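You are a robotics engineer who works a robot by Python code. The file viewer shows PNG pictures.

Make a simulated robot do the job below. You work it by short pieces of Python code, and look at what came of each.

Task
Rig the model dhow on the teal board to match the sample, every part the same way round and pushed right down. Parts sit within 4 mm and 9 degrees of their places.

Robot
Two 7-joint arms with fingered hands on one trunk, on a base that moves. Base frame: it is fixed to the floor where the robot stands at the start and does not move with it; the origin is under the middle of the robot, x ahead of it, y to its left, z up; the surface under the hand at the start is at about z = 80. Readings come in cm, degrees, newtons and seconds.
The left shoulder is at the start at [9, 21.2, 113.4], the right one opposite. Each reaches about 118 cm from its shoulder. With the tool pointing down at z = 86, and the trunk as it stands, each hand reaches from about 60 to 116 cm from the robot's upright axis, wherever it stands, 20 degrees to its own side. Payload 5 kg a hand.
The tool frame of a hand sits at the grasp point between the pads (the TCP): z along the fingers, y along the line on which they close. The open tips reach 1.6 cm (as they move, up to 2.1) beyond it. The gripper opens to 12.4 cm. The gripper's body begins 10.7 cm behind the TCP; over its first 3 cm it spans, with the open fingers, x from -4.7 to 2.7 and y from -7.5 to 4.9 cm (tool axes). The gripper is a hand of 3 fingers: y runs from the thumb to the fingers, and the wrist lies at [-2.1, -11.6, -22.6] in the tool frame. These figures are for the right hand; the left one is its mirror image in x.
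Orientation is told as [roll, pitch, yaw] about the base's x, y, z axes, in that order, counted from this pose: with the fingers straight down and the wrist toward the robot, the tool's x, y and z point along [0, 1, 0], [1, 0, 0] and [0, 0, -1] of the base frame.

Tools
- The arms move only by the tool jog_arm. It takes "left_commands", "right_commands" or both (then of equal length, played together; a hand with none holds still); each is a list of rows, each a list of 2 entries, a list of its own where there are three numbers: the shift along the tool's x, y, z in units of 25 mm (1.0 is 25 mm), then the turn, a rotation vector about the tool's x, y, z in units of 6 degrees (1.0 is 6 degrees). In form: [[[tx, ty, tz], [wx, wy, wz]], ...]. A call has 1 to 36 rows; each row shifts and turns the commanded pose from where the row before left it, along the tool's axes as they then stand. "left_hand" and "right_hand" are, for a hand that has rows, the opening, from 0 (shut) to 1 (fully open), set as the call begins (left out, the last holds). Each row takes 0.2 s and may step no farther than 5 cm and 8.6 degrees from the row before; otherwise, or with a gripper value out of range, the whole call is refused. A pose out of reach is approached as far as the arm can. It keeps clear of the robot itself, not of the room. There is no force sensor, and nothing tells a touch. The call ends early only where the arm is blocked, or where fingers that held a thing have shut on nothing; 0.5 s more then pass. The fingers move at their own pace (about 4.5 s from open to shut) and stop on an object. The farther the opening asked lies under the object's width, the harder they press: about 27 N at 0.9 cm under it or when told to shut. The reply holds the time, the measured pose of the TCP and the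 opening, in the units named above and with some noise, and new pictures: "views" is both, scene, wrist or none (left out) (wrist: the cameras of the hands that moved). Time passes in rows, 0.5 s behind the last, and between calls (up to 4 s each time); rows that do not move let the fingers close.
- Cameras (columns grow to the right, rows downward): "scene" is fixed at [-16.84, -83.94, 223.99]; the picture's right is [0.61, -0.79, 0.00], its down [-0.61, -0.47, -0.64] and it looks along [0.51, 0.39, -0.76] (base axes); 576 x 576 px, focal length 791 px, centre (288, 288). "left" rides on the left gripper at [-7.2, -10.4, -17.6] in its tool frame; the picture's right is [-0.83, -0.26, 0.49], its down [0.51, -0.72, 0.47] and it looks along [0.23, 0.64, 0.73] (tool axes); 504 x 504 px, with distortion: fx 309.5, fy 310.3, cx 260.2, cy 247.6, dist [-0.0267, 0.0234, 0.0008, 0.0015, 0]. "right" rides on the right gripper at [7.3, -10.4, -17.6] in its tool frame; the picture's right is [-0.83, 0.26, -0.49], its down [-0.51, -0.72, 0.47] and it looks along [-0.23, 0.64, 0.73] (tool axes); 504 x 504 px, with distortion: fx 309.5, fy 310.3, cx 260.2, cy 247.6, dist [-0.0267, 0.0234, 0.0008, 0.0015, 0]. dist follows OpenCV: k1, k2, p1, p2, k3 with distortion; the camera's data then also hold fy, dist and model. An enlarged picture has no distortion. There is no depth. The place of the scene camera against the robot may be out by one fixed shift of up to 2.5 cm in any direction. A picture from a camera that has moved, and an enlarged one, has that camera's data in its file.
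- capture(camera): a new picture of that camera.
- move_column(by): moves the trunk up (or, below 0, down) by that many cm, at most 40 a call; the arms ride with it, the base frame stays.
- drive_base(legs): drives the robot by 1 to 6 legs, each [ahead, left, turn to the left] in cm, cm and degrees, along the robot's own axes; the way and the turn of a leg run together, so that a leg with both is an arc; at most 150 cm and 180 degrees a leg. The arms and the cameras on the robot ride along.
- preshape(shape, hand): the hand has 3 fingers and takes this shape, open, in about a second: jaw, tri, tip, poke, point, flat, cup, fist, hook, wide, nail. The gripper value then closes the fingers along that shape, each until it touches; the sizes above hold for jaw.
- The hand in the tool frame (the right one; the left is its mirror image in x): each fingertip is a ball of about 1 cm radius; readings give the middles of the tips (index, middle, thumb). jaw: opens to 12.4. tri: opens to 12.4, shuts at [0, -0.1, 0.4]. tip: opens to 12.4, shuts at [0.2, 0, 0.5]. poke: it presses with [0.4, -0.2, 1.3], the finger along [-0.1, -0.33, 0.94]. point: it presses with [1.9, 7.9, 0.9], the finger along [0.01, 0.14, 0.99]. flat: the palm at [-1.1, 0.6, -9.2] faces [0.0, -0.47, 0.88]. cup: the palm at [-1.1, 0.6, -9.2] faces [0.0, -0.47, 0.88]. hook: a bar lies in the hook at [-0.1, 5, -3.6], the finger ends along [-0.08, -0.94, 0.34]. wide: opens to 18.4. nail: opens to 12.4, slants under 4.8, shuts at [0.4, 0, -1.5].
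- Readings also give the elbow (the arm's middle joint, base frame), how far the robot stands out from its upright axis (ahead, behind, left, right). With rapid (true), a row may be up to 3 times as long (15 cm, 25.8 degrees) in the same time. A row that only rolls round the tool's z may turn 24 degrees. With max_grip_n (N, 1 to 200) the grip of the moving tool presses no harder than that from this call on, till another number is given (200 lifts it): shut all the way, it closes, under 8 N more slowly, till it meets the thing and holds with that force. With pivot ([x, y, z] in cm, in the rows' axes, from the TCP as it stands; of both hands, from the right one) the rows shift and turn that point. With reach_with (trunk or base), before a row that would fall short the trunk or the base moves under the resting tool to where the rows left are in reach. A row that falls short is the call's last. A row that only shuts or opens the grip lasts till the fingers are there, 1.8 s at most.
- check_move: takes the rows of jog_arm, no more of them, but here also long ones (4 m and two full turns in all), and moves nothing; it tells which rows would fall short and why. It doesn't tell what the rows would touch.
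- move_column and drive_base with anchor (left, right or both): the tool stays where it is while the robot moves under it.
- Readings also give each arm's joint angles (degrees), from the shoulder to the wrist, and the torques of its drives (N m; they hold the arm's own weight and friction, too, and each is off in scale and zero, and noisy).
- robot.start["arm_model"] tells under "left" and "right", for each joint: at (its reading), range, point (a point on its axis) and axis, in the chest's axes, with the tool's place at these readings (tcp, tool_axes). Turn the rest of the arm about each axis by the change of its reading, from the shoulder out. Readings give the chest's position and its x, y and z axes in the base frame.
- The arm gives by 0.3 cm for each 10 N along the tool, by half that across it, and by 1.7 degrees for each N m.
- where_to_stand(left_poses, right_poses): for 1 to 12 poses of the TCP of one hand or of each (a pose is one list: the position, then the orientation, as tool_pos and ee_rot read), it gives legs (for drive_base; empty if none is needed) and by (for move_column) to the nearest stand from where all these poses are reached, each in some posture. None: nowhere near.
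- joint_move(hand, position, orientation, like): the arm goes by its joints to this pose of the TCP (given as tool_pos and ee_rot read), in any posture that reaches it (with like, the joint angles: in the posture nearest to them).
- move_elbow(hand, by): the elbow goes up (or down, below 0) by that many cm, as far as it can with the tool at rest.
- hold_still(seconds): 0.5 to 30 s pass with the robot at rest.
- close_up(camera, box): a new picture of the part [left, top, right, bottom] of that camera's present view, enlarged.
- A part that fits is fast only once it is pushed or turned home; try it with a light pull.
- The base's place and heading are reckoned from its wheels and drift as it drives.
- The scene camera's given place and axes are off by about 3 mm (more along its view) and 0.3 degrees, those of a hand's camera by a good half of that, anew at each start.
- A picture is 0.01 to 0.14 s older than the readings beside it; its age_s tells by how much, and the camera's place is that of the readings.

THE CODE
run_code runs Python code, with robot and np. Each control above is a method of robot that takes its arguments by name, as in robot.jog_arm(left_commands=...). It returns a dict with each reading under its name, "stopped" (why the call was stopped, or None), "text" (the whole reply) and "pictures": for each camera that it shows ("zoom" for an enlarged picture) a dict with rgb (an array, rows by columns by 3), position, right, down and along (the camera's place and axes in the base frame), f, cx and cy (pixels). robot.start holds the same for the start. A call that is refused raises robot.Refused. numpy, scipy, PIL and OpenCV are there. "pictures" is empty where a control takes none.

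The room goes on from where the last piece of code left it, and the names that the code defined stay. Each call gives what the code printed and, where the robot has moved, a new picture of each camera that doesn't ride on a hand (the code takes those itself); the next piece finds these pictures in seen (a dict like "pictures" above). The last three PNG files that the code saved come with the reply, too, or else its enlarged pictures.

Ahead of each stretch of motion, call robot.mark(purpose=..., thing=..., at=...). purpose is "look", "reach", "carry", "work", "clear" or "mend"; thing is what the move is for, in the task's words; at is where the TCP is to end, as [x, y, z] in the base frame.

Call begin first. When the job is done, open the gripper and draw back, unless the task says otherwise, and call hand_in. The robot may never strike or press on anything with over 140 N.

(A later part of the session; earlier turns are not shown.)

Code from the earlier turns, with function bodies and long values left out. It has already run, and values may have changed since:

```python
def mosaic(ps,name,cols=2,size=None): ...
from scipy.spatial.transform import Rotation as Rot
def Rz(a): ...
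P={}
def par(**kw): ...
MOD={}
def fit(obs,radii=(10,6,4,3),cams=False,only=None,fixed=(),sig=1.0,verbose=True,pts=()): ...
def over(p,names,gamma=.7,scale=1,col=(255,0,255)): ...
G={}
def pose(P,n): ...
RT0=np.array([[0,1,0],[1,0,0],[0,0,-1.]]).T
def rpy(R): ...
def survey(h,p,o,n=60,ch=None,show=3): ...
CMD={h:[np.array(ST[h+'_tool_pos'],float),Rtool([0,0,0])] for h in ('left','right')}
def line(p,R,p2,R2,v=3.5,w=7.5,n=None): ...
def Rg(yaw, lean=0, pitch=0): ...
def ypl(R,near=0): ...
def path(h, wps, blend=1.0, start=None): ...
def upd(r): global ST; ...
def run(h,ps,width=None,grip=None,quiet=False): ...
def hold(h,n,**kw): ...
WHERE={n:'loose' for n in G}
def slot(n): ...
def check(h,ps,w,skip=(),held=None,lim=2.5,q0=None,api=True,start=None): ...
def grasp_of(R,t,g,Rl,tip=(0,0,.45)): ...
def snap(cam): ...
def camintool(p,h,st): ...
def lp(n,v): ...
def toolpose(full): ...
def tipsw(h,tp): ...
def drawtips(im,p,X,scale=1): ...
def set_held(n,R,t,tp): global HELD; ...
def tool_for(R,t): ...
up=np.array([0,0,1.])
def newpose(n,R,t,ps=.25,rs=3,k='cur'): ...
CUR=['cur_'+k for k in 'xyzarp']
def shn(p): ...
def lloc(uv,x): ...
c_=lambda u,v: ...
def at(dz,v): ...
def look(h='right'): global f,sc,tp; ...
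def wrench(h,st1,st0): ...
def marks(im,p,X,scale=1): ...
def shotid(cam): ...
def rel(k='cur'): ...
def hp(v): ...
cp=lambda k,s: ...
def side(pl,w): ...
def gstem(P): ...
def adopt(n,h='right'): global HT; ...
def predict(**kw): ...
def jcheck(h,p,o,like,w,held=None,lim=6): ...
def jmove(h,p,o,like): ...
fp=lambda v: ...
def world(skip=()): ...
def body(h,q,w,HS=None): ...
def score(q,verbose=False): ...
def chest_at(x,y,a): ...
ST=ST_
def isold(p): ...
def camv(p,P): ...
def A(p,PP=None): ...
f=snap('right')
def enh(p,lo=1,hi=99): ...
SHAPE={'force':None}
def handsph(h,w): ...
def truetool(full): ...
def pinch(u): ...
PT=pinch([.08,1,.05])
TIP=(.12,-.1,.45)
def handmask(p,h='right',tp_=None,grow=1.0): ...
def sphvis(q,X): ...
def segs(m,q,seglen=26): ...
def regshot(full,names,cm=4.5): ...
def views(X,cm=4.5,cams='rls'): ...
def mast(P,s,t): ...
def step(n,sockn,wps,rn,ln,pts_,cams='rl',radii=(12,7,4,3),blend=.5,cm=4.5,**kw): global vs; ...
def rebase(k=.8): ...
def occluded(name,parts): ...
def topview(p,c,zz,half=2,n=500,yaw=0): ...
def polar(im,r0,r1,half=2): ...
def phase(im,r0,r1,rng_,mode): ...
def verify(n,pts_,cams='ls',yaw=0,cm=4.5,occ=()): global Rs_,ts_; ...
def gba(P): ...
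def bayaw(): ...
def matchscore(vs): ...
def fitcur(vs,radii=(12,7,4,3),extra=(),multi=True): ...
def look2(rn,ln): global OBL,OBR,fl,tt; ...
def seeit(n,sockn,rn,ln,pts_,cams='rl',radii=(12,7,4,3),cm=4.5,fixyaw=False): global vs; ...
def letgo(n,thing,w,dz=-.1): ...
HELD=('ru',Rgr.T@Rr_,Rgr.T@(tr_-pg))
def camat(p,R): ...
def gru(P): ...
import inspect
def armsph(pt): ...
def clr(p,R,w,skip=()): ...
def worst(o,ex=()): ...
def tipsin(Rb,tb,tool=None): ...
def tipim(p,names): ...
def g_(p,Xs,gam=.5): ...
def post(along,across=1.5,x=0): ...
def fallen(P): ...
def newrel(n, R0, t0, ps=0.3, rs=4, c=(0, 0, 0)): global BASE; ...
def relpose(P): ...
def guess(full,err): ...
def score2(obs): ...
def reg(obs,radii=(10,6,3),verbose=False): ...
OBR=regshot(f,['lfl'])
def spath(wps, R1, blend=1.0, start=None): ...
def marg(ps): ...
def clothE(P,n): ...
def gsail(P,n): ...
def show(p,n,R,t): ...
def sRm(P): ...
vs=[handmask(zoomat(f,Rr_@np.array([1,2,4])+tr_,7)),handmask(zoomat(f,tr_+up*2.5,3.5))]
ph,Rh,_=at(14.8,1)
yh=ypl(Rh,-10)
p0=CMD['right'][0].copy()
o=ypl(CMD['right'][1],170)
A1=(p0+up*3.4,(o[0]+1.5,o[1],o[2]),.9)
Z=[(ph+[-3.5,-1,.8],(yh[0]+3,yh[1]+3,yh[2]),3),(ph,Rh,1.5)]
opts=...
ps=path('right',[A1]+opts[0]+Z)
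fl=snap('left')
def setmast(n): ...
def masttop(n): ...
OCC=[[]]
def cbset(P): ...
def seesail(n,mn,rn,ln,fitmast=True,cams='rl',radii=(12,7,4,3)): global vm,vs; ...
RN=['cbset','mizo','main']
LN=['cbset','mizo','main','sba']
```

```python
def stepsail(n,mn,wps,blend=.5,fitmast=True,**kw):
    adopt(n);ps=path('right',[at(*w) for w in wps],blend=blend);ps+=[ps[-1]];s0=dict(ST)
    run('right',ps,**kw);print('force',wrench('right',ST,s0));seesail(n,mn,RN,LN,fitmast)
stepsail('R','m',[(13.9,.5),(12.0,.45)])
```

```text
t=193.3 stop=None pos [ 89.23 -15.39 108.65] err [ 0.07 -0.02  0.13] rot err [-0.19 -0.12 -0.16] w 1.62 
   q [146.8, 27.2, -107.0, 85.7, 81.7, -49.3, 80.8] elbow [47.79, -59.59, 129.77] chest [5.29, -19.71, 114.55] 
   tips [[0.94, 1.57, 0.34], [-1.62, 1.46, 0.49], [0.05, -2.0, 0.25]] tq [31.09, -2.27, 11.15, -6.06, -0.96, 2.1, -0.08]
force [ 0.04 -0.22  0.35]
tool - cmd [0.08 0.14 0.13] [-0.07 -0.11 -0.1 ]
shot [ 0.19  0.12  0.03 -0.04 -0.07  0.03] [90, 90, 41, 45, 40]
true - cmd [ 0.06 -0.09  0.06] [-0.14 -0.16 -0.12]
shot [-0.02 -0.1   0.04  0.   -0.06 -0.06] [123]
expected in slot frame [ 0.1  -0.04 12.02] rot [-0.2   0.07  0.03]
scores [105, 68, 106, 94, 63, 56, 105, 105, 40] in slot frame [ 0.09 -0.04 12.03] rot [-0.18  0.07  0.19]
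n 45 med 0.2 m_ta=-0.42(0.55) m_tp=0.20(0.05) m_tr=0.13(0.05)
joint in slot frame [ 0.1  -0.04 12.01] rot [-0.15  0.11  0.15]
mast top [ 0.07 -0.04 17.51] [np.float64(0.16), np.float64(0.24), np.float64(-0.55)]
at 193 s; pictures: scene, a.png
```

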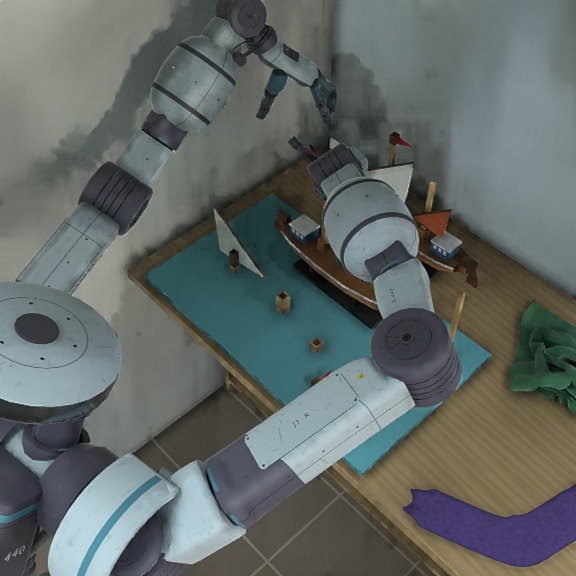

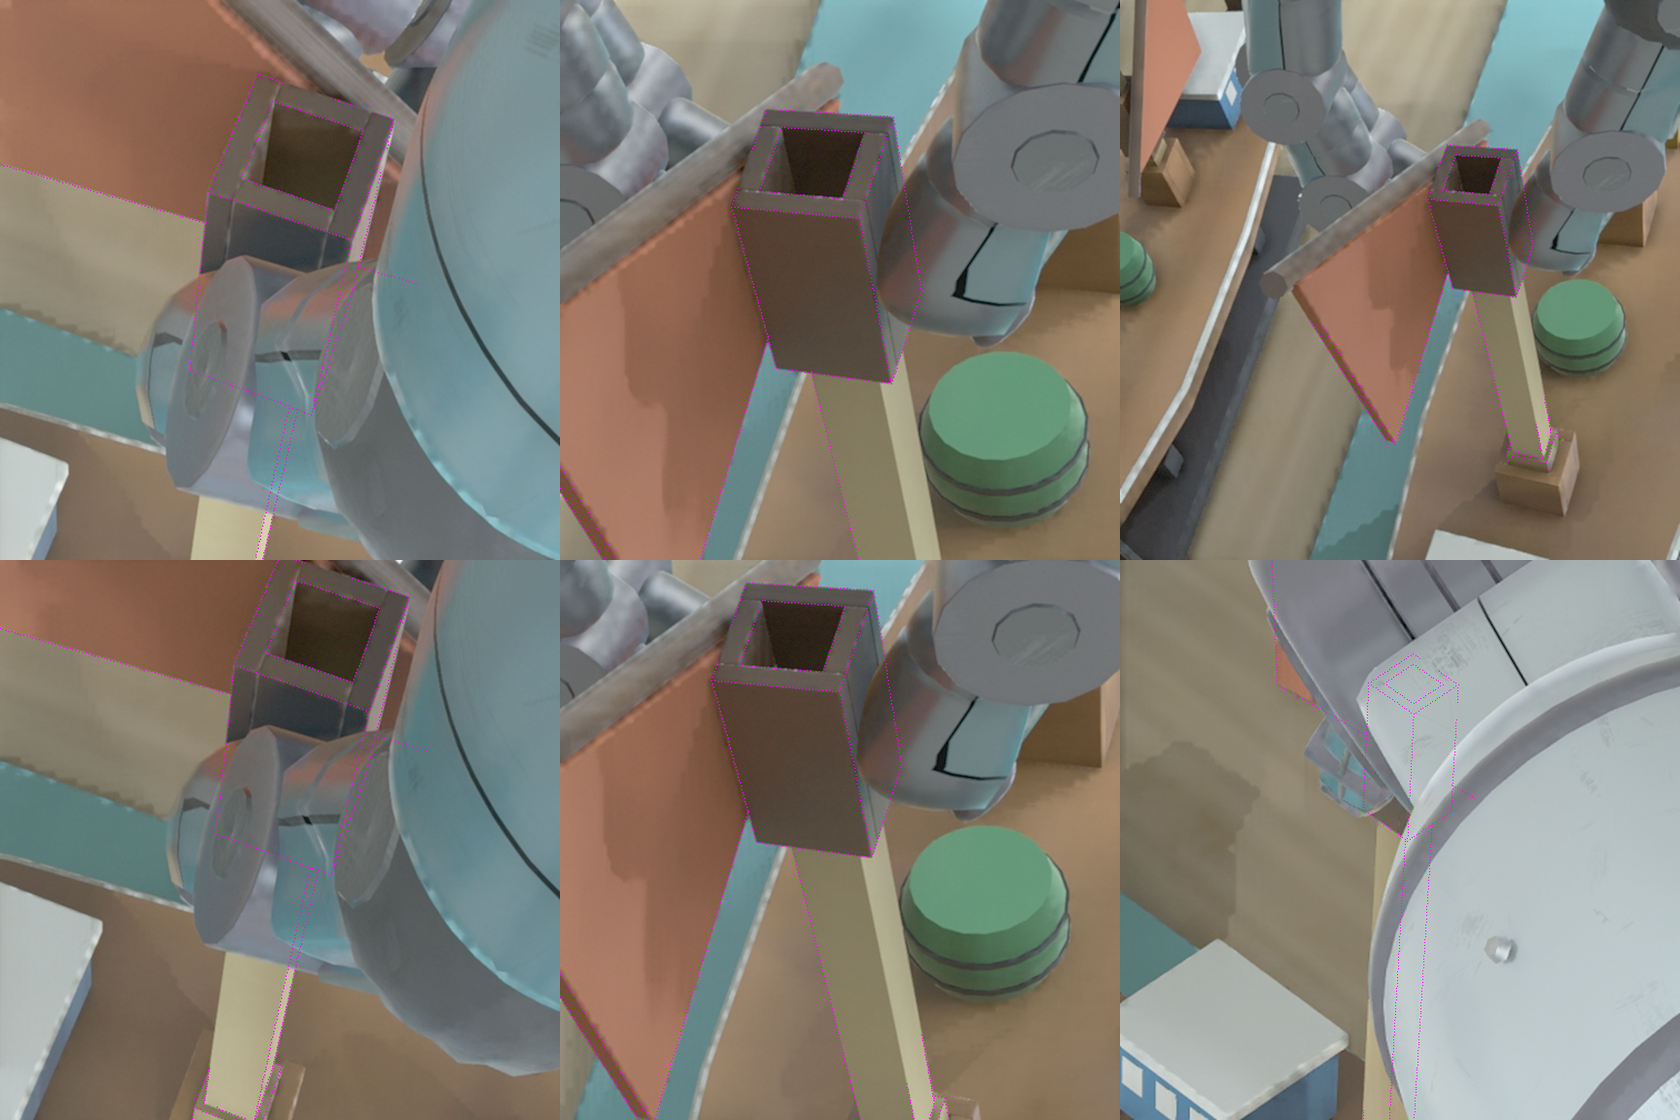

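```python
stepsail('R','m',[(3.0,1.0)],blend=1.5)
```

```text
t=196.1 stop=None pos [ 89.15 -15.35  99.68] err [ 0.09 -0.03  0.17] rot err [-0.31  0.01 -0.02] w 1.62 
   q [142.4, 27.3, -110.8, 88.3, 73.6, -44.1, 87.5] elbow [48.99, -59.96, 125.83] chest [5.25, -19.7, 114.56] 
   tips [[0.94, 1.57, 0.34], [-1.62, 1.46, 0.49], [0.05, -2.0, 0.25]] tq [31.73, -2.23, 11.15, -5.49, -0.91, 1.6, 0.01]
force [ 2.22  1.46 -0.84]
tool - cmd [0.04 0.02 0.12] [-0.28 -0.   -0.01]
shot [ 0.14  0.05  0.06 -0.08  0.    0.04] [74, 74, 38, 74, 48]
true - cmd [ 0.09 -0.13  0.07] [-0.29 -0.08  0.02]
shot [-0.02 -0.09  0.06 -0.01 -0.07 -0.05] [123]
expected in slot frame [ 0.03 -0.03  3.01] rot [-0.19  0.05  0.13]
scores [84, 52, 84, 81, 44, 46, 83, 84, 37] in slot frame [ 0.02 -0.04  3.01] rot [-0.17  0.06  0.14]
n 72 med 0.19 m_ta=-0.21(0.38) m_tp=0.01(0.02) m_tr=-0.01(0.01)
joint in slot frame [ 0.02 -0.04  3.01] rot [-0.15  0.09  0.14]
mast top [ 0.    0.   17.51] [np.float64(-0.0), np.float64(0.02), np.float64(-0.2)]
at 196 s; pictures: scene, a.png
```

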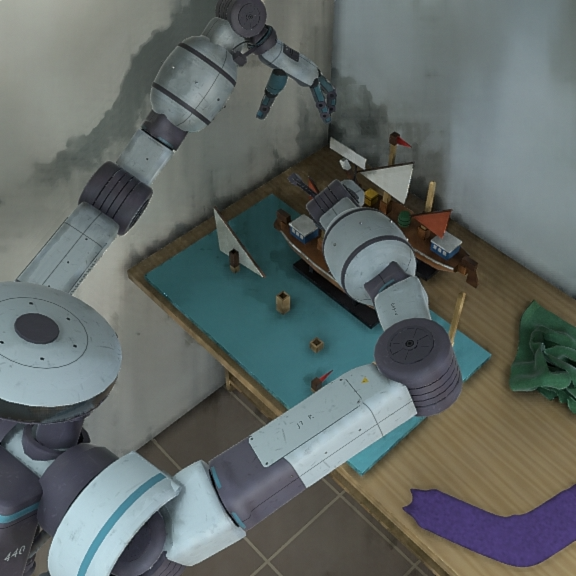

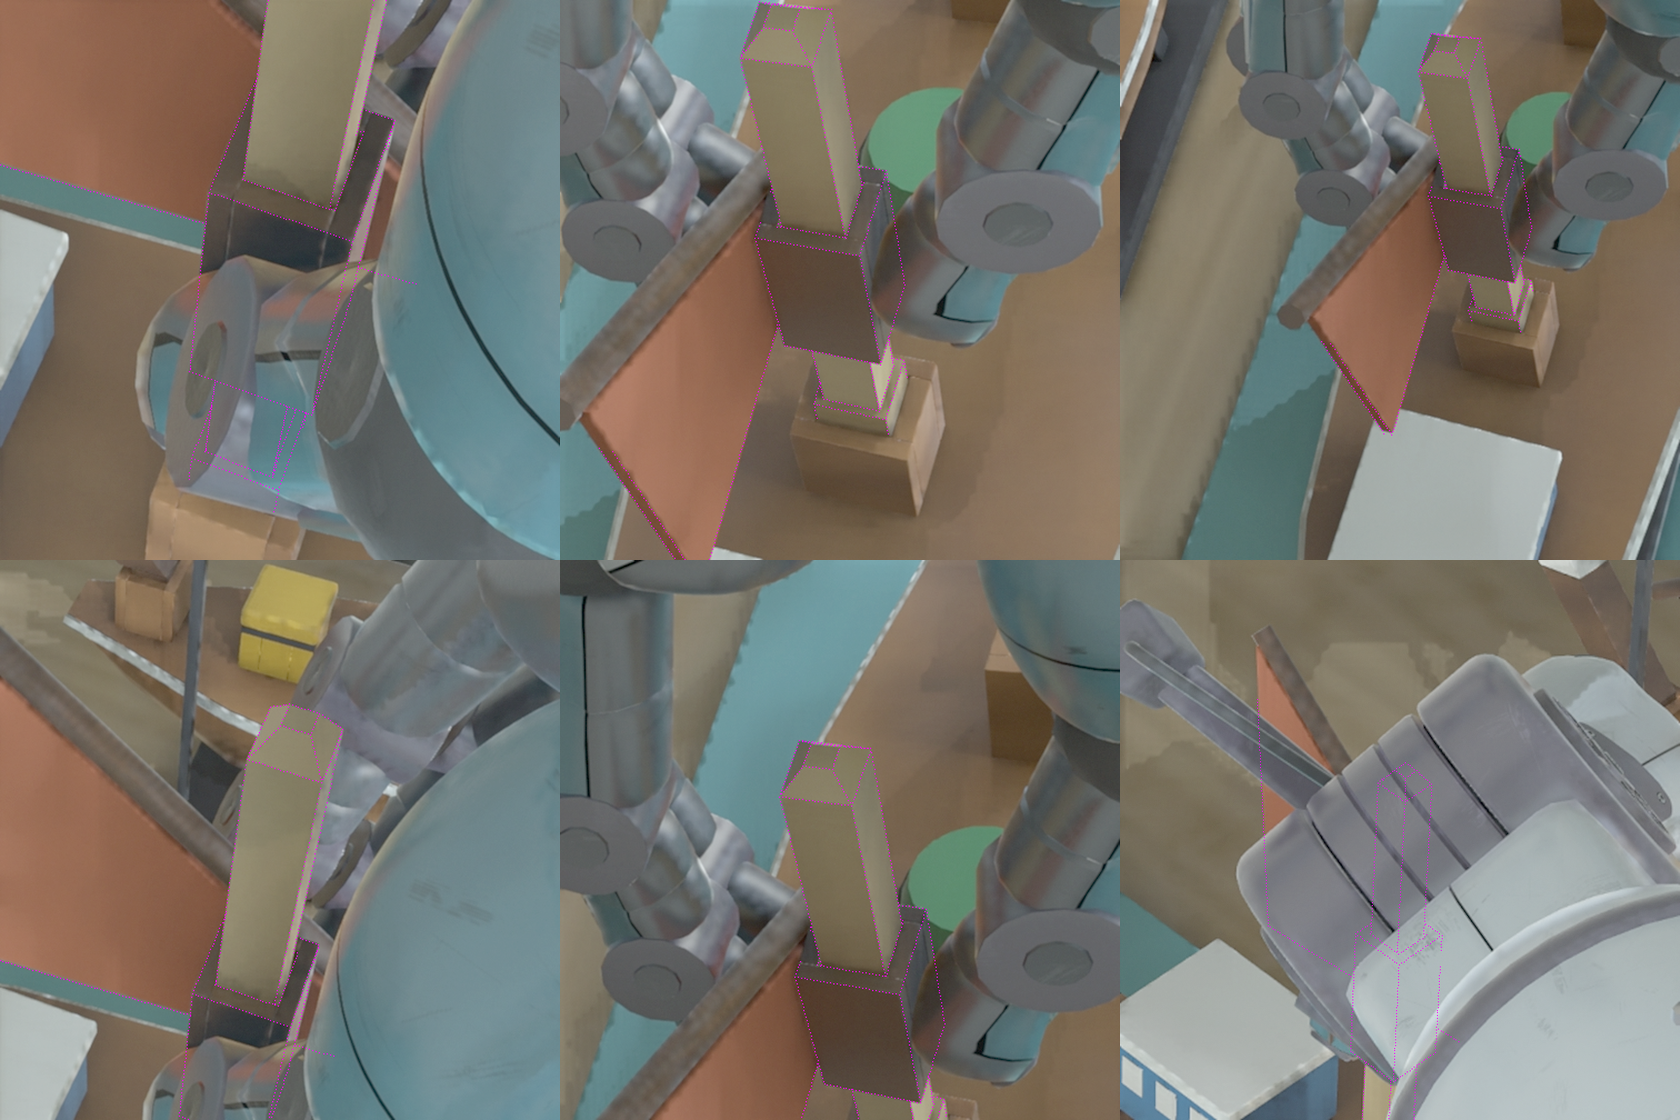

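```python
robot.mark(purpose='work',thing='red sail',at=at(0,1)[0].tolist())
stepsail('R','m',[(.4,.8),(-.4,.35)],blend=.8,fitmast=False)
```

```text
t=197.9 stop=None pos [ 89.12 -15.23  96.63] err [0.08 0.06 0.53] rot err [ 0.19 -0.44  0.04] w 1.64 
   q [140.0, 27.5, -111.5, 89.0, 69.2, -42.3, 90.7] elbow [49.12, -60.12, 124.52] chest [5.09, -19.66, 114.66] 
   tips [[0.94, 1.57, 0.34], [-1.62, 1.46, 0.49], [0.05, -2.0, 0.25]] tq [27.84, -2.0, 8.51, -3.32, -0.51, 0.34, -0.32]
force [4.52 2.72 3.64]
tool - cmd [-0.01  0.15  0.36] [ 0.1  -0.34  0.28]
shot [ 0.23 -0.01  0.01 -0.03 -0.1  -0.01] [71, 71, 27, 71, 36]
true - cmd [ 0.06 -0.11  0.39] [ 0.04 -0.39  0.21]
shot [ 0.03 -0.01  0.08  0.04 -0.01 -0.  ] [110]
expected in slot frame [-0.03  0.03 -0.09] rot [ 0.37 -0.27  0.18]
scores [83, 52, 80, 82, 46, 53, 83, 79, 36] in slot frame [-0.04  0.02 -0.01] rot [ 0.07 -0.09 -0.07]
joint in slot frame [-0.04  0.02 -0.01] rot [ 0.08 -0.08 -0.08]
mast top [ 0.    0.   17.51] [np.float64(-0.0), np.float64(0.02), np.float64(-0.2)]
at 198 s; pictures: scene, a.png
```

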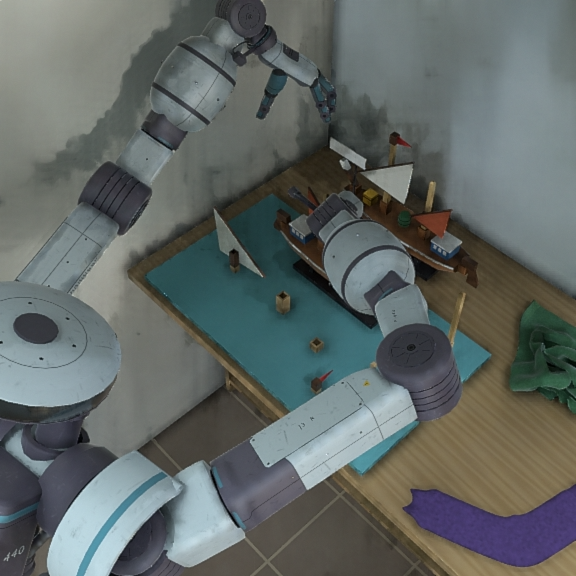

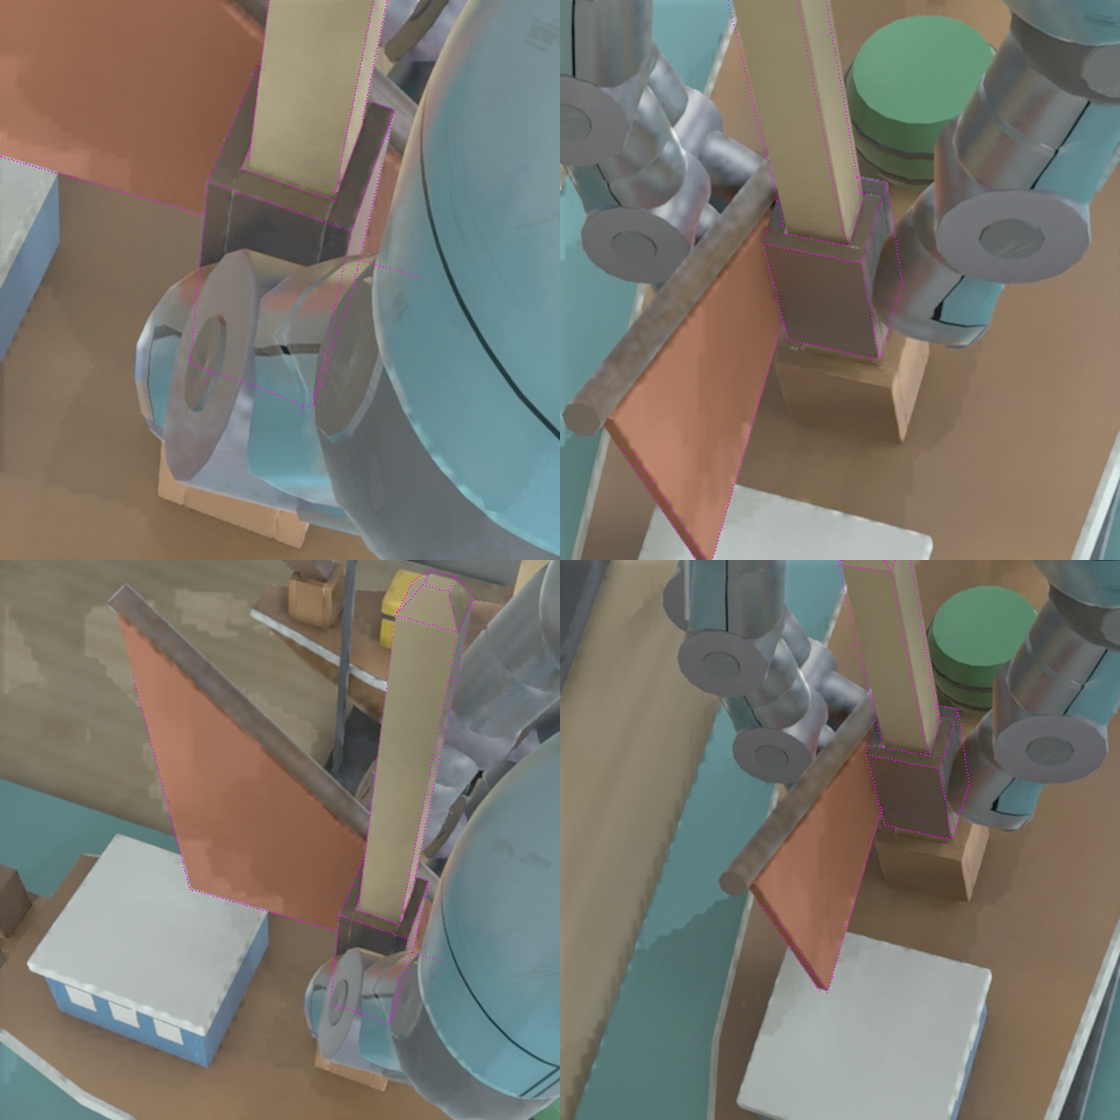

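```python
WHERE['R']='set';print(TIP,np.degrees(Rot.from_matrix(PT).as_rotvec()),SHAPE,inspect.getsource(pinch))
RM,tM=pose(P,'lM');print(ypl(RM@RT0,0),tM,P['M_t'],P['mu'],P['ml'],P['mtl'])
k90=min(range(-2,3),key=lambda k:abs(ypl(RM@Rz(90*k)@RT0,0)[0]+9));RM=RM@Rz(90*k90)
RlM=Rg(0,-20)@PT;glM=(0,0,P['M_t']-2.0)
pg,R1=grasp_of(RM,tM,glM,RlM,tip=TIP);o=ypl(R1,0);print(pg,o)
p0,R0=CMD['right'];p0=p0+up*.3;bk=-R0[:,2]
psa=path('right',[(p0+bk*3,None,1.5),(p0+bk*6+[-.3,-2,0],None,2.5),([86.8,-25,106],(-8,-23,0),3)],start=(p0,R0))
check('right',psa,4.2,lim=3)
SHAPE['force']='tip'
psb=path('right',[([85,-42,109],o,2.0),(pg+up*5.5+[0,1,0],o,1.8),(pg+up*3.3,o,1.2)],start=psa[-1])
ps2=psb+line(*psb[-1],pg,R1,v=1.2);ws=np.maximum(3,12.4-.5*np.arange(len(ps2)))
check('right',[psa[-1]]+ps2,np.r_[12.4,ws],lim=5,api=False);SHAPE['force']=None;print(len(psb))
```

```text
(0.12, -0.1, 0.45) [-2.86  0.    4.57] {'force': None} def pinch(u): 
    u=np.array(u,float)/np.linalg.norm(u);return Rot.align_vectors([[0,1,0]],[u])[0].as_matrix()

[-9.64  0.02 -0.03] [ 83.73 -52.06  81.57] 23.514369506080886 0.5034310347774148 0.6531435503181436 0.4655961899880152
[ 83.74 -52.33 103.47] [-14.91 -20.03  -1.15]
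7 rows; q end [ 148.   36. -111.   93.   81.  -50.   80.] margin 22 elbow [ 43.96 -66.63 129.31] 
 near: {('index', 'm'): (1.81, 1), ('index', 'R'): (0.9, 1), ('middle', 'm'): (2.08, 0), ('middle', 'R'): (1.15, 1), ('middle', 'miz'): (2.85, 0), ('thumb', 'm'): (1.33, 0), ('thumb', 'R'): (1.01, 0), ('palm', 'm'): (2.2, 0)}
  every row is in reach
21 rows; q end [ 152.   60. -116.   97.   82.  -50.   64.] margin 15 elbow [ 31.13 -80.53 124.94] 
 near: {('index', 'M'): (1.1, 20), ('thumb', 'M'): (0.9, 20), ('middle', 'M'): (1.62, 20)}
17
at 198 s; pictures: scene
```

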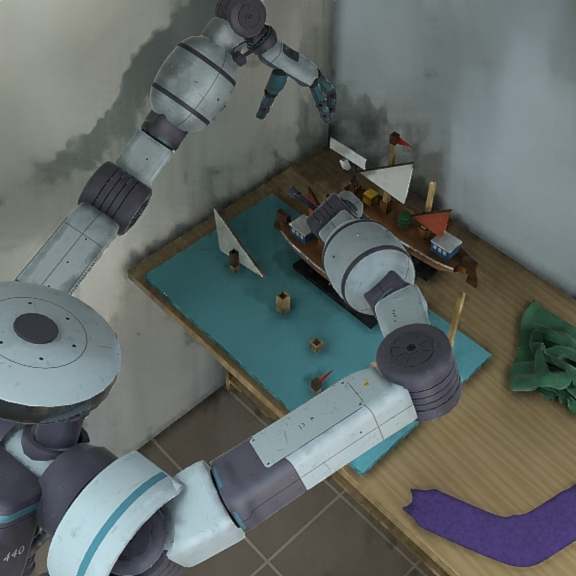

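```python
letgo('R','red sail',4.2)
p0=CMD['right'][0]
run('right',path('right',[(p0+bk*3,None,1.5),(p0+bk*6+[-.3,-2,0],None,2.5),([86.8,-25,106],(-8,-23,0),3)]),quiet=True)
robot.mark(purpose='reach',thing='tall mast',at=pg.tolist())
upd(robot.preshape(shape='tip',hand='right'));print(ST['right_shape'],ST['right_width'])
run('right',path('right',[([85,-42,109],o,2.0),(pg+up*5.5+[0,1,0],o,1.8),(pg+up*3.3,o,1.2)]),width=2.6)
look2(['Mfoot','stsock'],['cbset','main','sba','scb'])
ims=verify('R',[(.5,2,3.5)],cams='ls',cm=7,occ=('inm',))+verify('st',[(0,-2,4)],cams='ls',occ=('stsock',),cm=5.5)
mosaic([f]+ims+[over(p,[n]) for n,p in OBR][:1],'b.png',cols=3,size=560)
```

```text
width 4.16 199.9
tip 11.33
t=206.6 stop=None pos [ 83.64 -52.31 106.88] err [-0.1   0.02  0.11] rot err [ 0.   -0.26 -0.19] w 2.76 
   q [149.8, 60.2, -108.5, 96.7, 82.1, -55.0, 62.4] elbow [31.18, -80.75, 124.18] chest [5.14, -19.72, 114.53] 
   tips [[0.23, 2.3, 0.57], [-1.28, -0.39, -5.6], [0.01, -2.37, 0.34]] tq [23.8, -10.94, 11.54, -3.53, -0.76, 2.19, -0.04]
tool - cmd [-0.08  0.21  0.07] [ 0.18 -0.14  0.01]
shot [ 0.15  0.05  0.06 -0.01 -0.12  0.09] [65, 65, 11, 65, 35]
true - cmd [-0.07  0.    0.03] [ 0.03 -0.15  0.  ]
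shot [-0.02 -0.02  0.02  0.02 -0.   -0.08] [162]
R scores [34, 29, 24, 28, 21, 33, 34, 34, 25] in slot frame [-0.01  0.08  0.05] rot [-1.75  0.13  0.77]
st scores [79, 45, 79, 79, 49, 44, 54, 53, 42] in slot frame [-0.05  0.05 -0.  ] rot [ 1.8   0.4  -0.33]
at 207 s; pictures: scene, b.png
```

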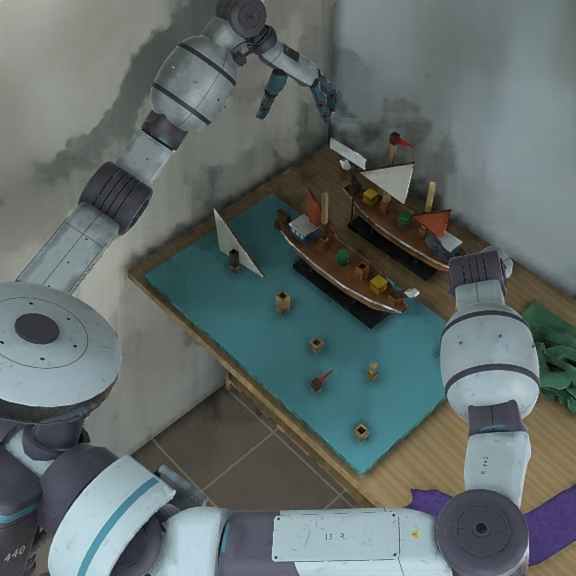

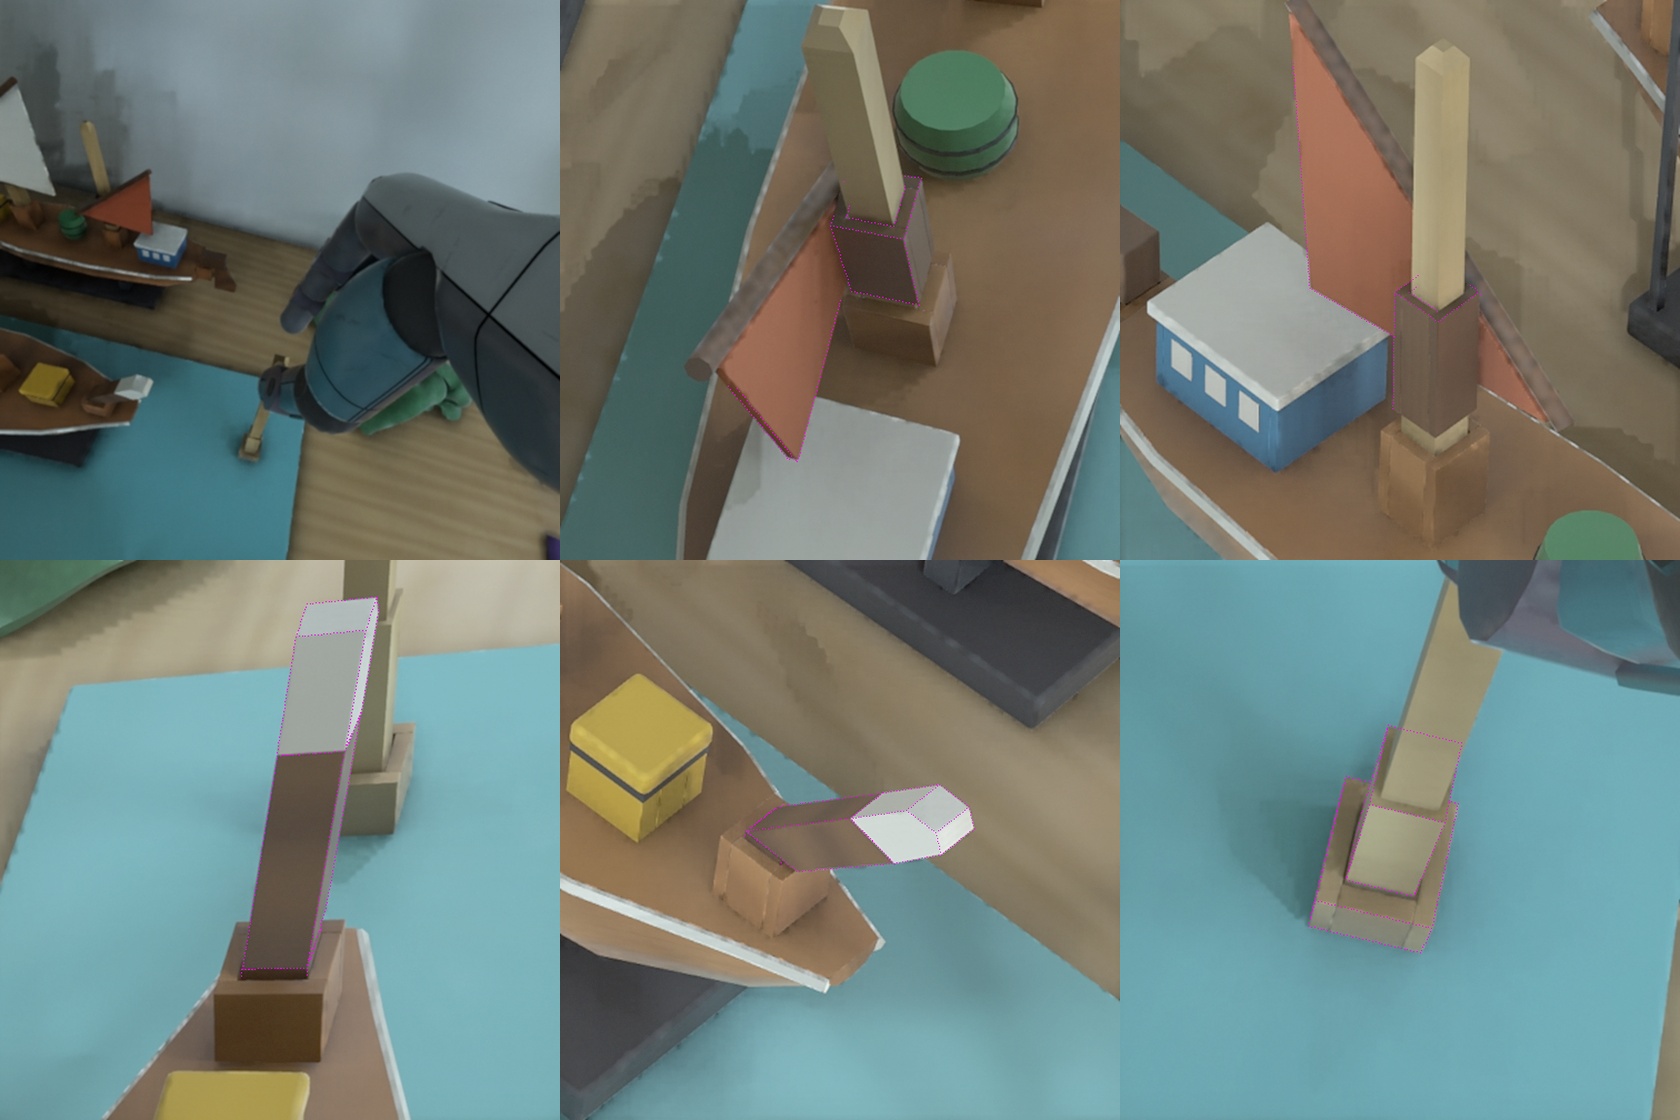

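```python
Rs_,ts_=RM,tM;newpose('M',RM,tM,ps=.05,rs=.8)
occM=[MOD['lM'](P).V[-1]]
def f_(P):
    m_=G['M'](P).tf(*pose(P,'cur'));m_.V=m_.V+occM;return m_
MOD['cur']=f_
vs=views(tM+up*22,3.5,cams='r')+views(tM+up*5,5,cams='rl')+views(tM+up*12,5,cams='l');fitcur(vs,multi=False)
Rn,tn=pose(P,'cur');print(tipsin(Rn,tn))
mosaic([tipim(p,['cur']) for p in vs],'a.png',cols=2,size=600)
```

```text
scores [80] in slot frame [ 0.01 -0.01 -0.04] rot [-0.04  0.03  0.04]
[[ 2.32 -0.1  24.87]
 [-0.81 -3.37 30.08]
 [-2.36  0.05 24.9 ]]
at 207 s; pictures: a.png
```

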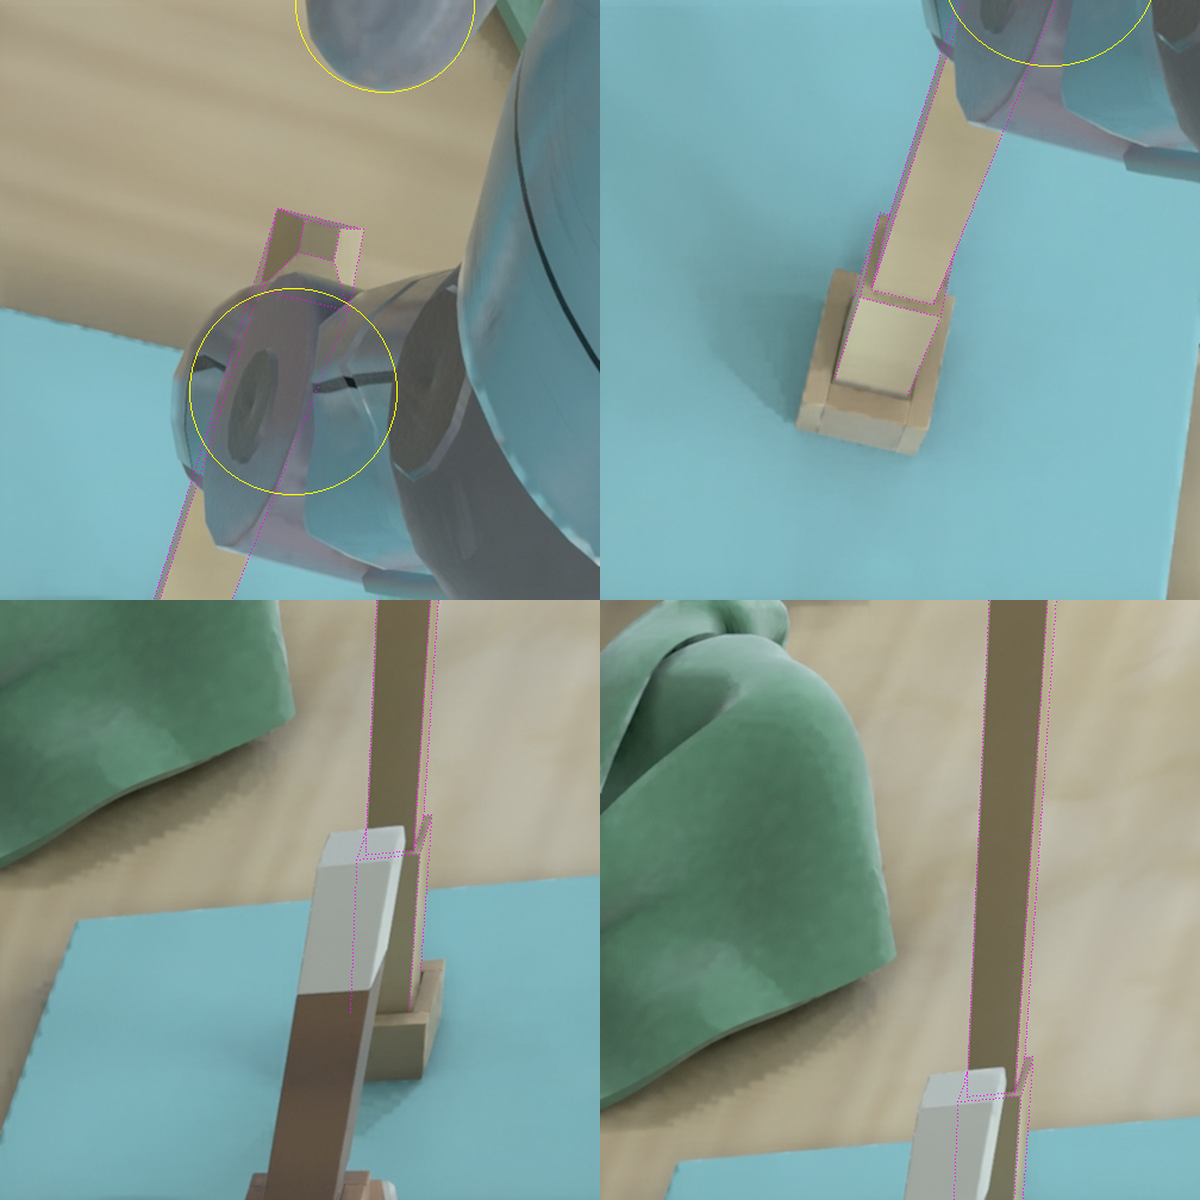

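```python
run('right',path('right',[(pg+up*1,None,1.3),(pg,None,.8)],blend=.6),quiet=True)
hold('right',1,width=0,grip=9)
look2(['Mfoot','stsock'],['cbset','main','sba','scb'])
newpose('M',RM,tM,ps=.05,rs=1.5);MOD['cur']=f_
vs=views(tM+up*22,3.5,cams='r')+views(tM+up*5,5,cams='rl')+views(tM+up*12,5,cams='l');fitcur(vs,multi=False)
Rn,tn=pose(P,'cur');print(tipsin(Rn,tn))
mosaic([tipim(p,['cur']) for p in vs],'a.png',cols=2,size=600)
adopt('M');Rs_,ts_=slot('M');ph,Rh,_=at(4.6,1);yh=ypl(Rh,-10);print(ph,yh)
p0=CMD['right'][0].copy()
ps=path('right',[(p0+up*2.8,None,.9),(p0+[-1.5,2.5,8],None,2),([80.3,-42,116.5],Rh,2.5),([82,-33,118],Rh,2.5),(ph+[-.8,-.8,.6],Rh,1.8),(ph,Rh,.8)],blend=1.6)
q=check('right',ps,1,skip=('M',),held=HELD,lim=5)
```

```text
t=209.8 stop=None pos [ 83.62 -52.2  103.67] err [-0.12  0.13  0.2 ] rot err [ 0.   -0.26 -0.19] w 0.58 
   q [148.1, 60.6, -110.2, 97.8, 79.7, -52.3, 64.2] elbow [31.45, -81.14, 123.42] chest [5.14, -19.72, 114.64] 
   tips [[0.25, 1.09, 0.48], [-1.3, -0.38, -6.47], [-0.07, -1.32, 0.29]] tq [24.39, -10.34, 11.98, -3.26, -0.74, 2.08, 0.0]
tool - cmd [-0.04  0.15  0.11] [ 0.05 -0.16 -0.04]
shot [ 0.09  0.06 -0.03  0.03 -0.08  0.06] [48, 48, 48, 33, 12]
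true - cmd [-0.12  0.02  0.11] [-0.05 -0.13 -0.05]
shot [-0.02 -0.02  0.02  0.03 -0.   -0.08] [164]
scores [81] in slot frame [-0.    0.01 -0.02] rot [-0.06 -0.32  3.63]
[[ 1.2  -0.08 21.68]
 [-0.95 -3.63 27.65]
 [-1.24 -0.07 21.71]]
[ 86.92 -27.56 116.3 ] [-18.28 -20.07  -0.79]
21 rows; q end [ 154.   35. -106.   90.   82.  -64.   84.] margin 13 elbow [ 42.79 -65.7  133.22] 
 near: {('held', 'holders'): (0.1, 2), ('held', 'board'): (0.24, 0), ('held', 'st'): (2.47, 9), ('held', 'stsock'): (4.02, 11), ('held', 'cr'): (2.88, 16), ('held', 'main'): (1.01, 20), ('held', 'cpeg'): (4.11, 16), ('held', 'ba'): (4.35, 20), ('held', 'hull'): (4.6, 20)}
  every row is in reach
at 210 s; pictures: scene, a.png
```

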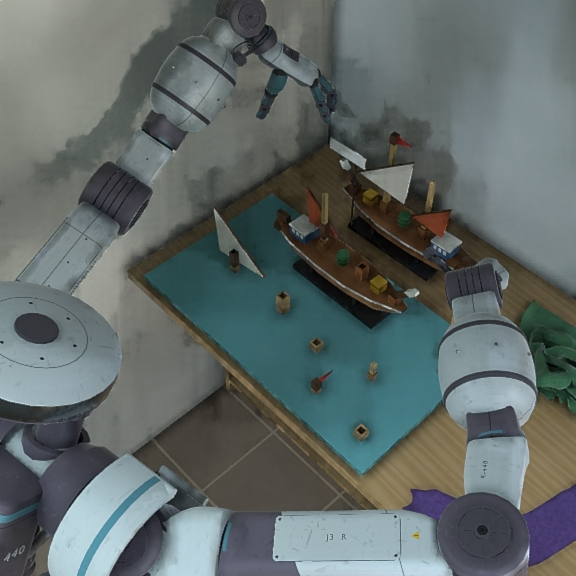

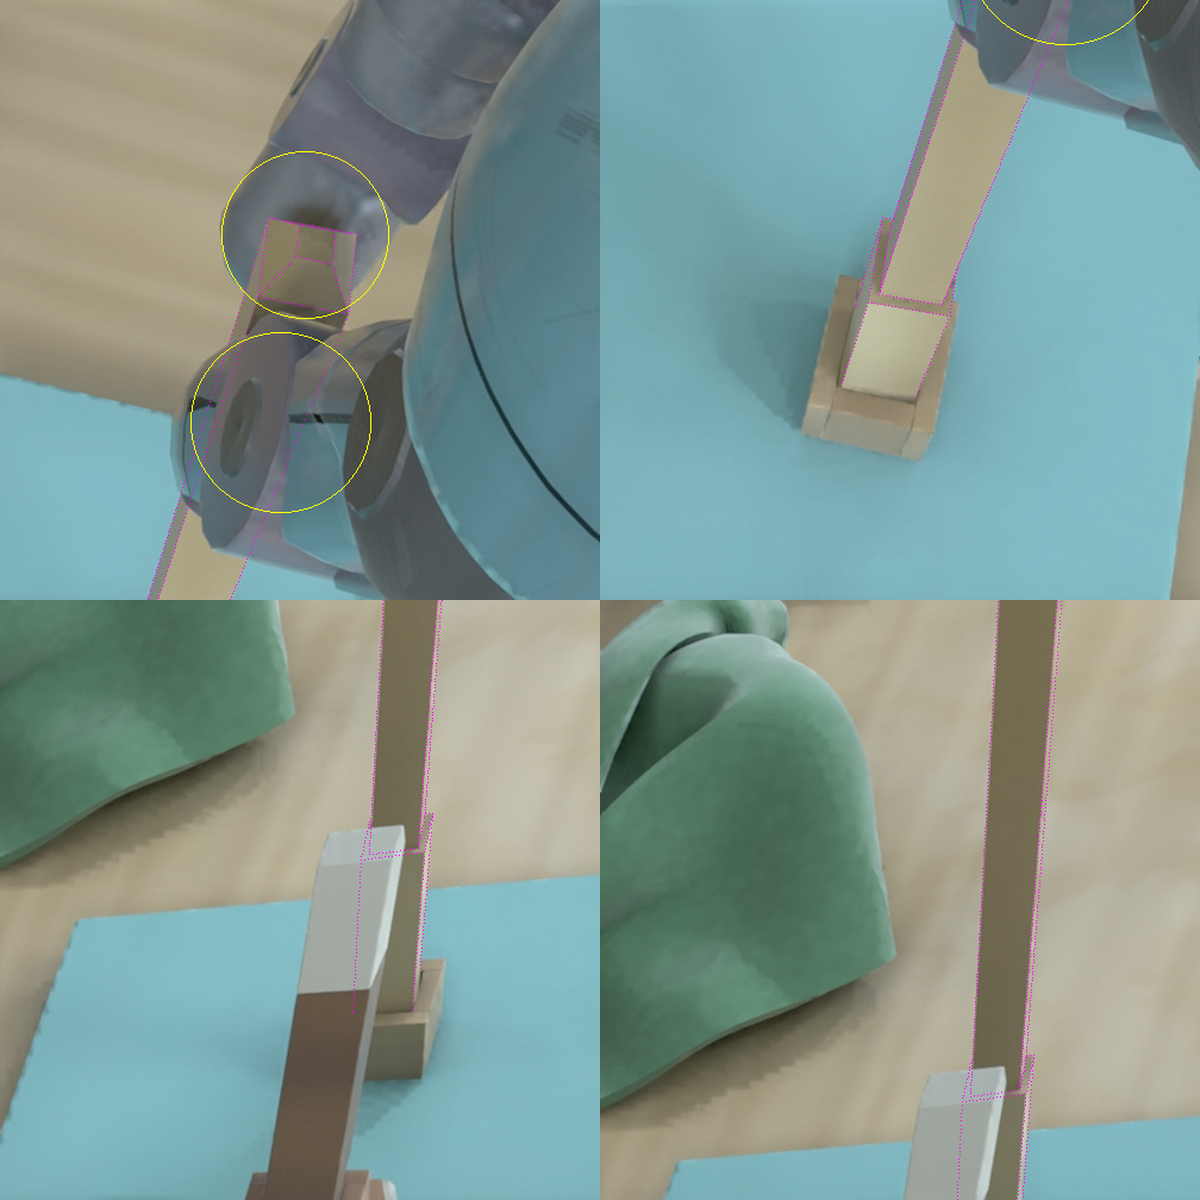

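```python
ps=path('right',[(p0+up*2.8,None,.9),(p0+[-1.8,2,8],None,2),([79.3,-42,116.5],Rh,2.5),([81.5,-33,118],Rh,2.5),(ph+[-.8,-.8,.6],Rh,1.8),(ph,Rh,.8)],blend=1.6)
robot.mark(purpose='carry',thing='tall mast',at=at(0,1)[0].tolist())
run('right',ps+[ps[-1]])
RN=['cbset','stsock','main'];LN=['cbset','main','sba','scb']
seeit('M','main',RN,LN,[(0,0,2),(0,0,20.5)],cams='rls',cm=5,radii=(20,12,7,4,3))
```

```text
t=214.4 stop=None pos [ 86.93 -27.39 116.56] err [0.01 0.17 0.26] rot err [-0.04  0.11 -0.02] w 0.58 
   q [148.5, 36.0, -97.7, 89.9, 77.8, -69.2, 82.8] elbow [43.83, -66.2, 130.08] chest [5.15, -19.73, 114.6] 
   tips [[0.25, 1.09, 0.48], [-1.3, -0.35, -7.11], [-0.07, -1.32, 0.29]] tq [29.16, -4.87, 10.3, -5.78, -1.06, 1.8, -0.08]
tool - cmd [-0.07  0.15  0.17] [ 0.02 -0.02 -0.1 ]
shot [ 0.06  0.05  0.05 -0.01 -0.03  0.09] [75, 74, 57, 56, 34]
true - cmd [-0.08  0.06  0.12] [-0.07 -0.02 -0.05]
shot [-0.03 -0.02  0.03  0.03 -0.01 -0.07] [155]
expected in slot frame [-0.01  0.03  4.61] rot [-0.02  0.11  0.  ]
scores [108, 34, 40, 48, 30, 66, 108, 108, 71] in slot frame [-0.48 -0.03  4.61] rot [-0.17  1.44 -0.26]
joint in slot frame [-0.48 -0.03  4.61] rot [-0.16  1.44 -0.22]
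at 214 s; pictures: scene, a.png
```

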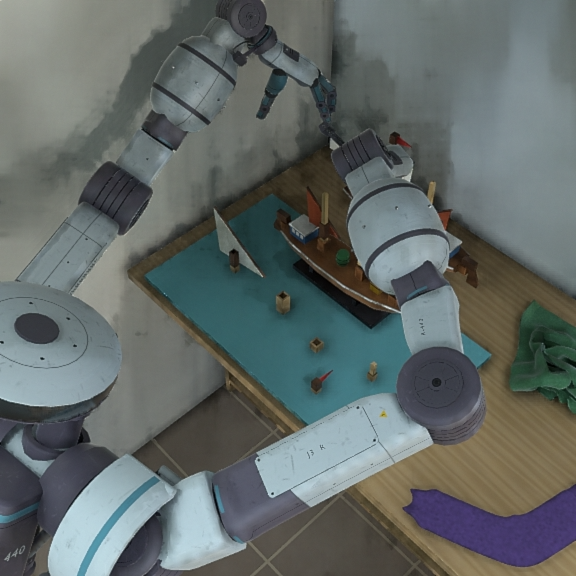

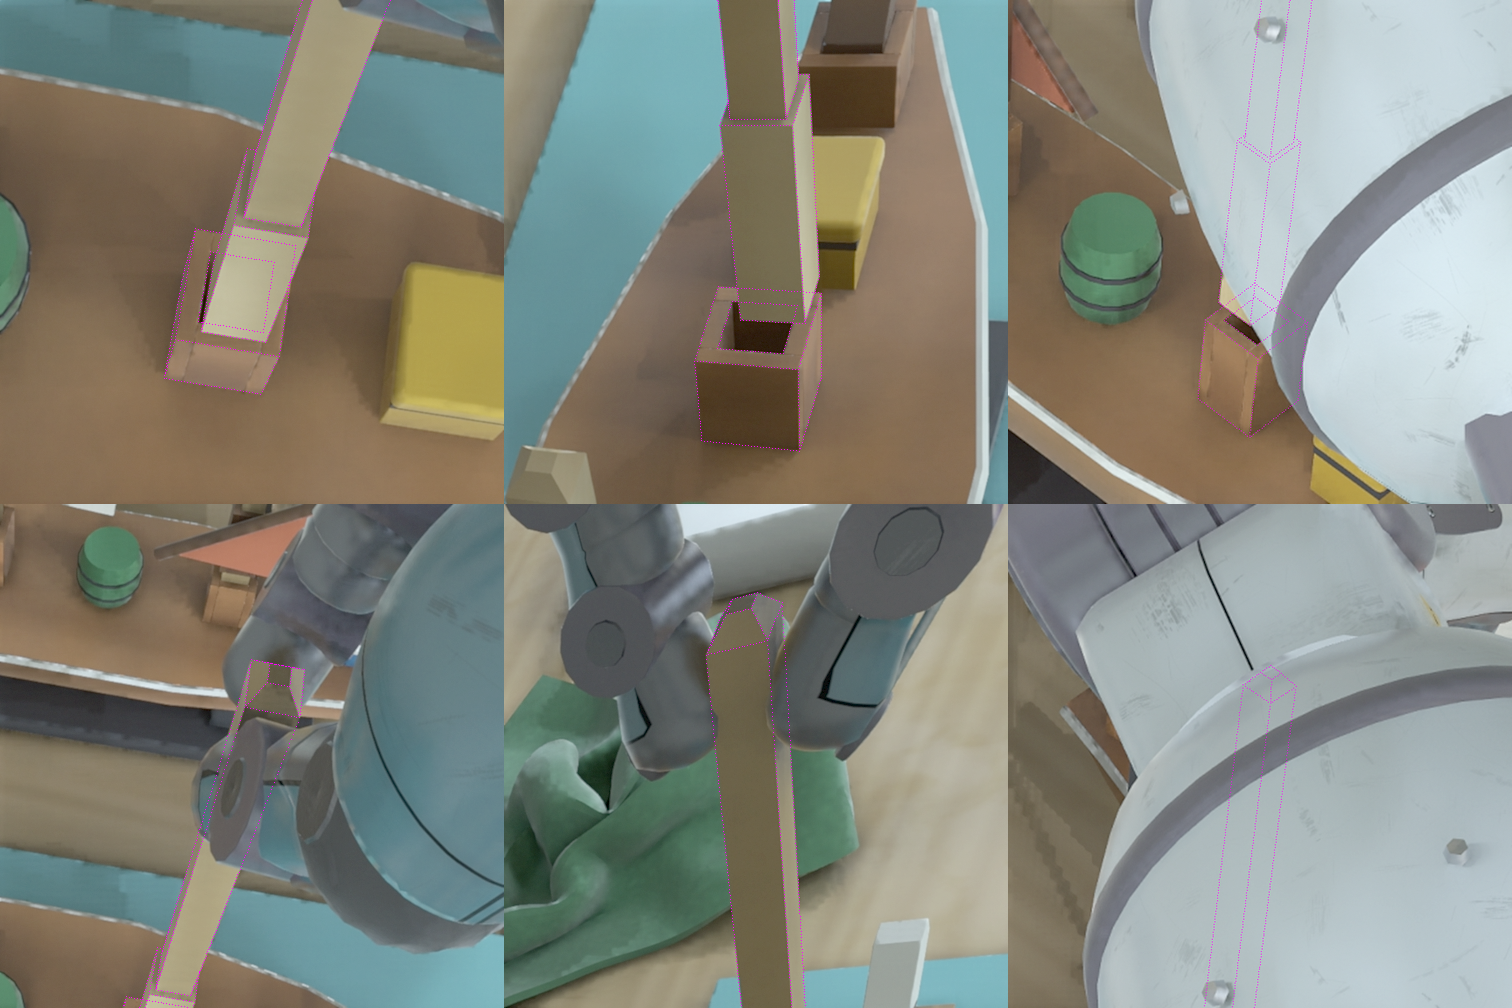

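```python
step('M','main',[(4.2,.3),(3.82,.35)],RN,LN,[(0,0,1.5),(0,0,20.5)],cams='rl',cm=3.5,radii=(16,10,6,3))
```

```text
t=215.3 stop=None pos [ 86.84 -27.65 115.71] err [-0.01 -0.07  0.2 ] rot err [-0.18 -0.06 -0.23] w 0.58 
   q [148.8, 36.7, -99.0, 91.7, 76.0, -67.6, 84.4] elbow [43.69, -66.93, 130.27] chest [5.16, -19.73, 114.61] 
   tips [[0.25, 1.09, 0.48], [-1.3, -0.35, -7.11], [-0.07, -1.32, 0.29]] tq [28.96, -5.12, 11.01, -6.25, -0.93, 1.75, -0.08]
tool - cmd [0.03 0.07 0.14] [-0.15 -0.1  -0.28]
shot [ 0.12  0.09 -0.01  0.05 -0.04  0.08] [79, 79, 78, 47, 15]
true - cmd [-0.07 -0.07  0.11] [-0.23 -0.03 -0.25]
shot [-0.02 -0.01  0.01  0.02  0.   -0.08] [153]
expected in slot frame [ 0.05 -0.19  3.82] rot [-0.18 -0.07 -0.21]
scores [100, 38, 56, 56, 44, 51, 100, 100, 76] in slot frame [ 0.05 -0.18  3.82] rot [-0.19 -0.07 -0.18]
joint in slot frame [ 0.05 -0.18  3.81] rot [-0.17 -0.07 -0.14]
at 215 s; pictures: scene, a.png
```

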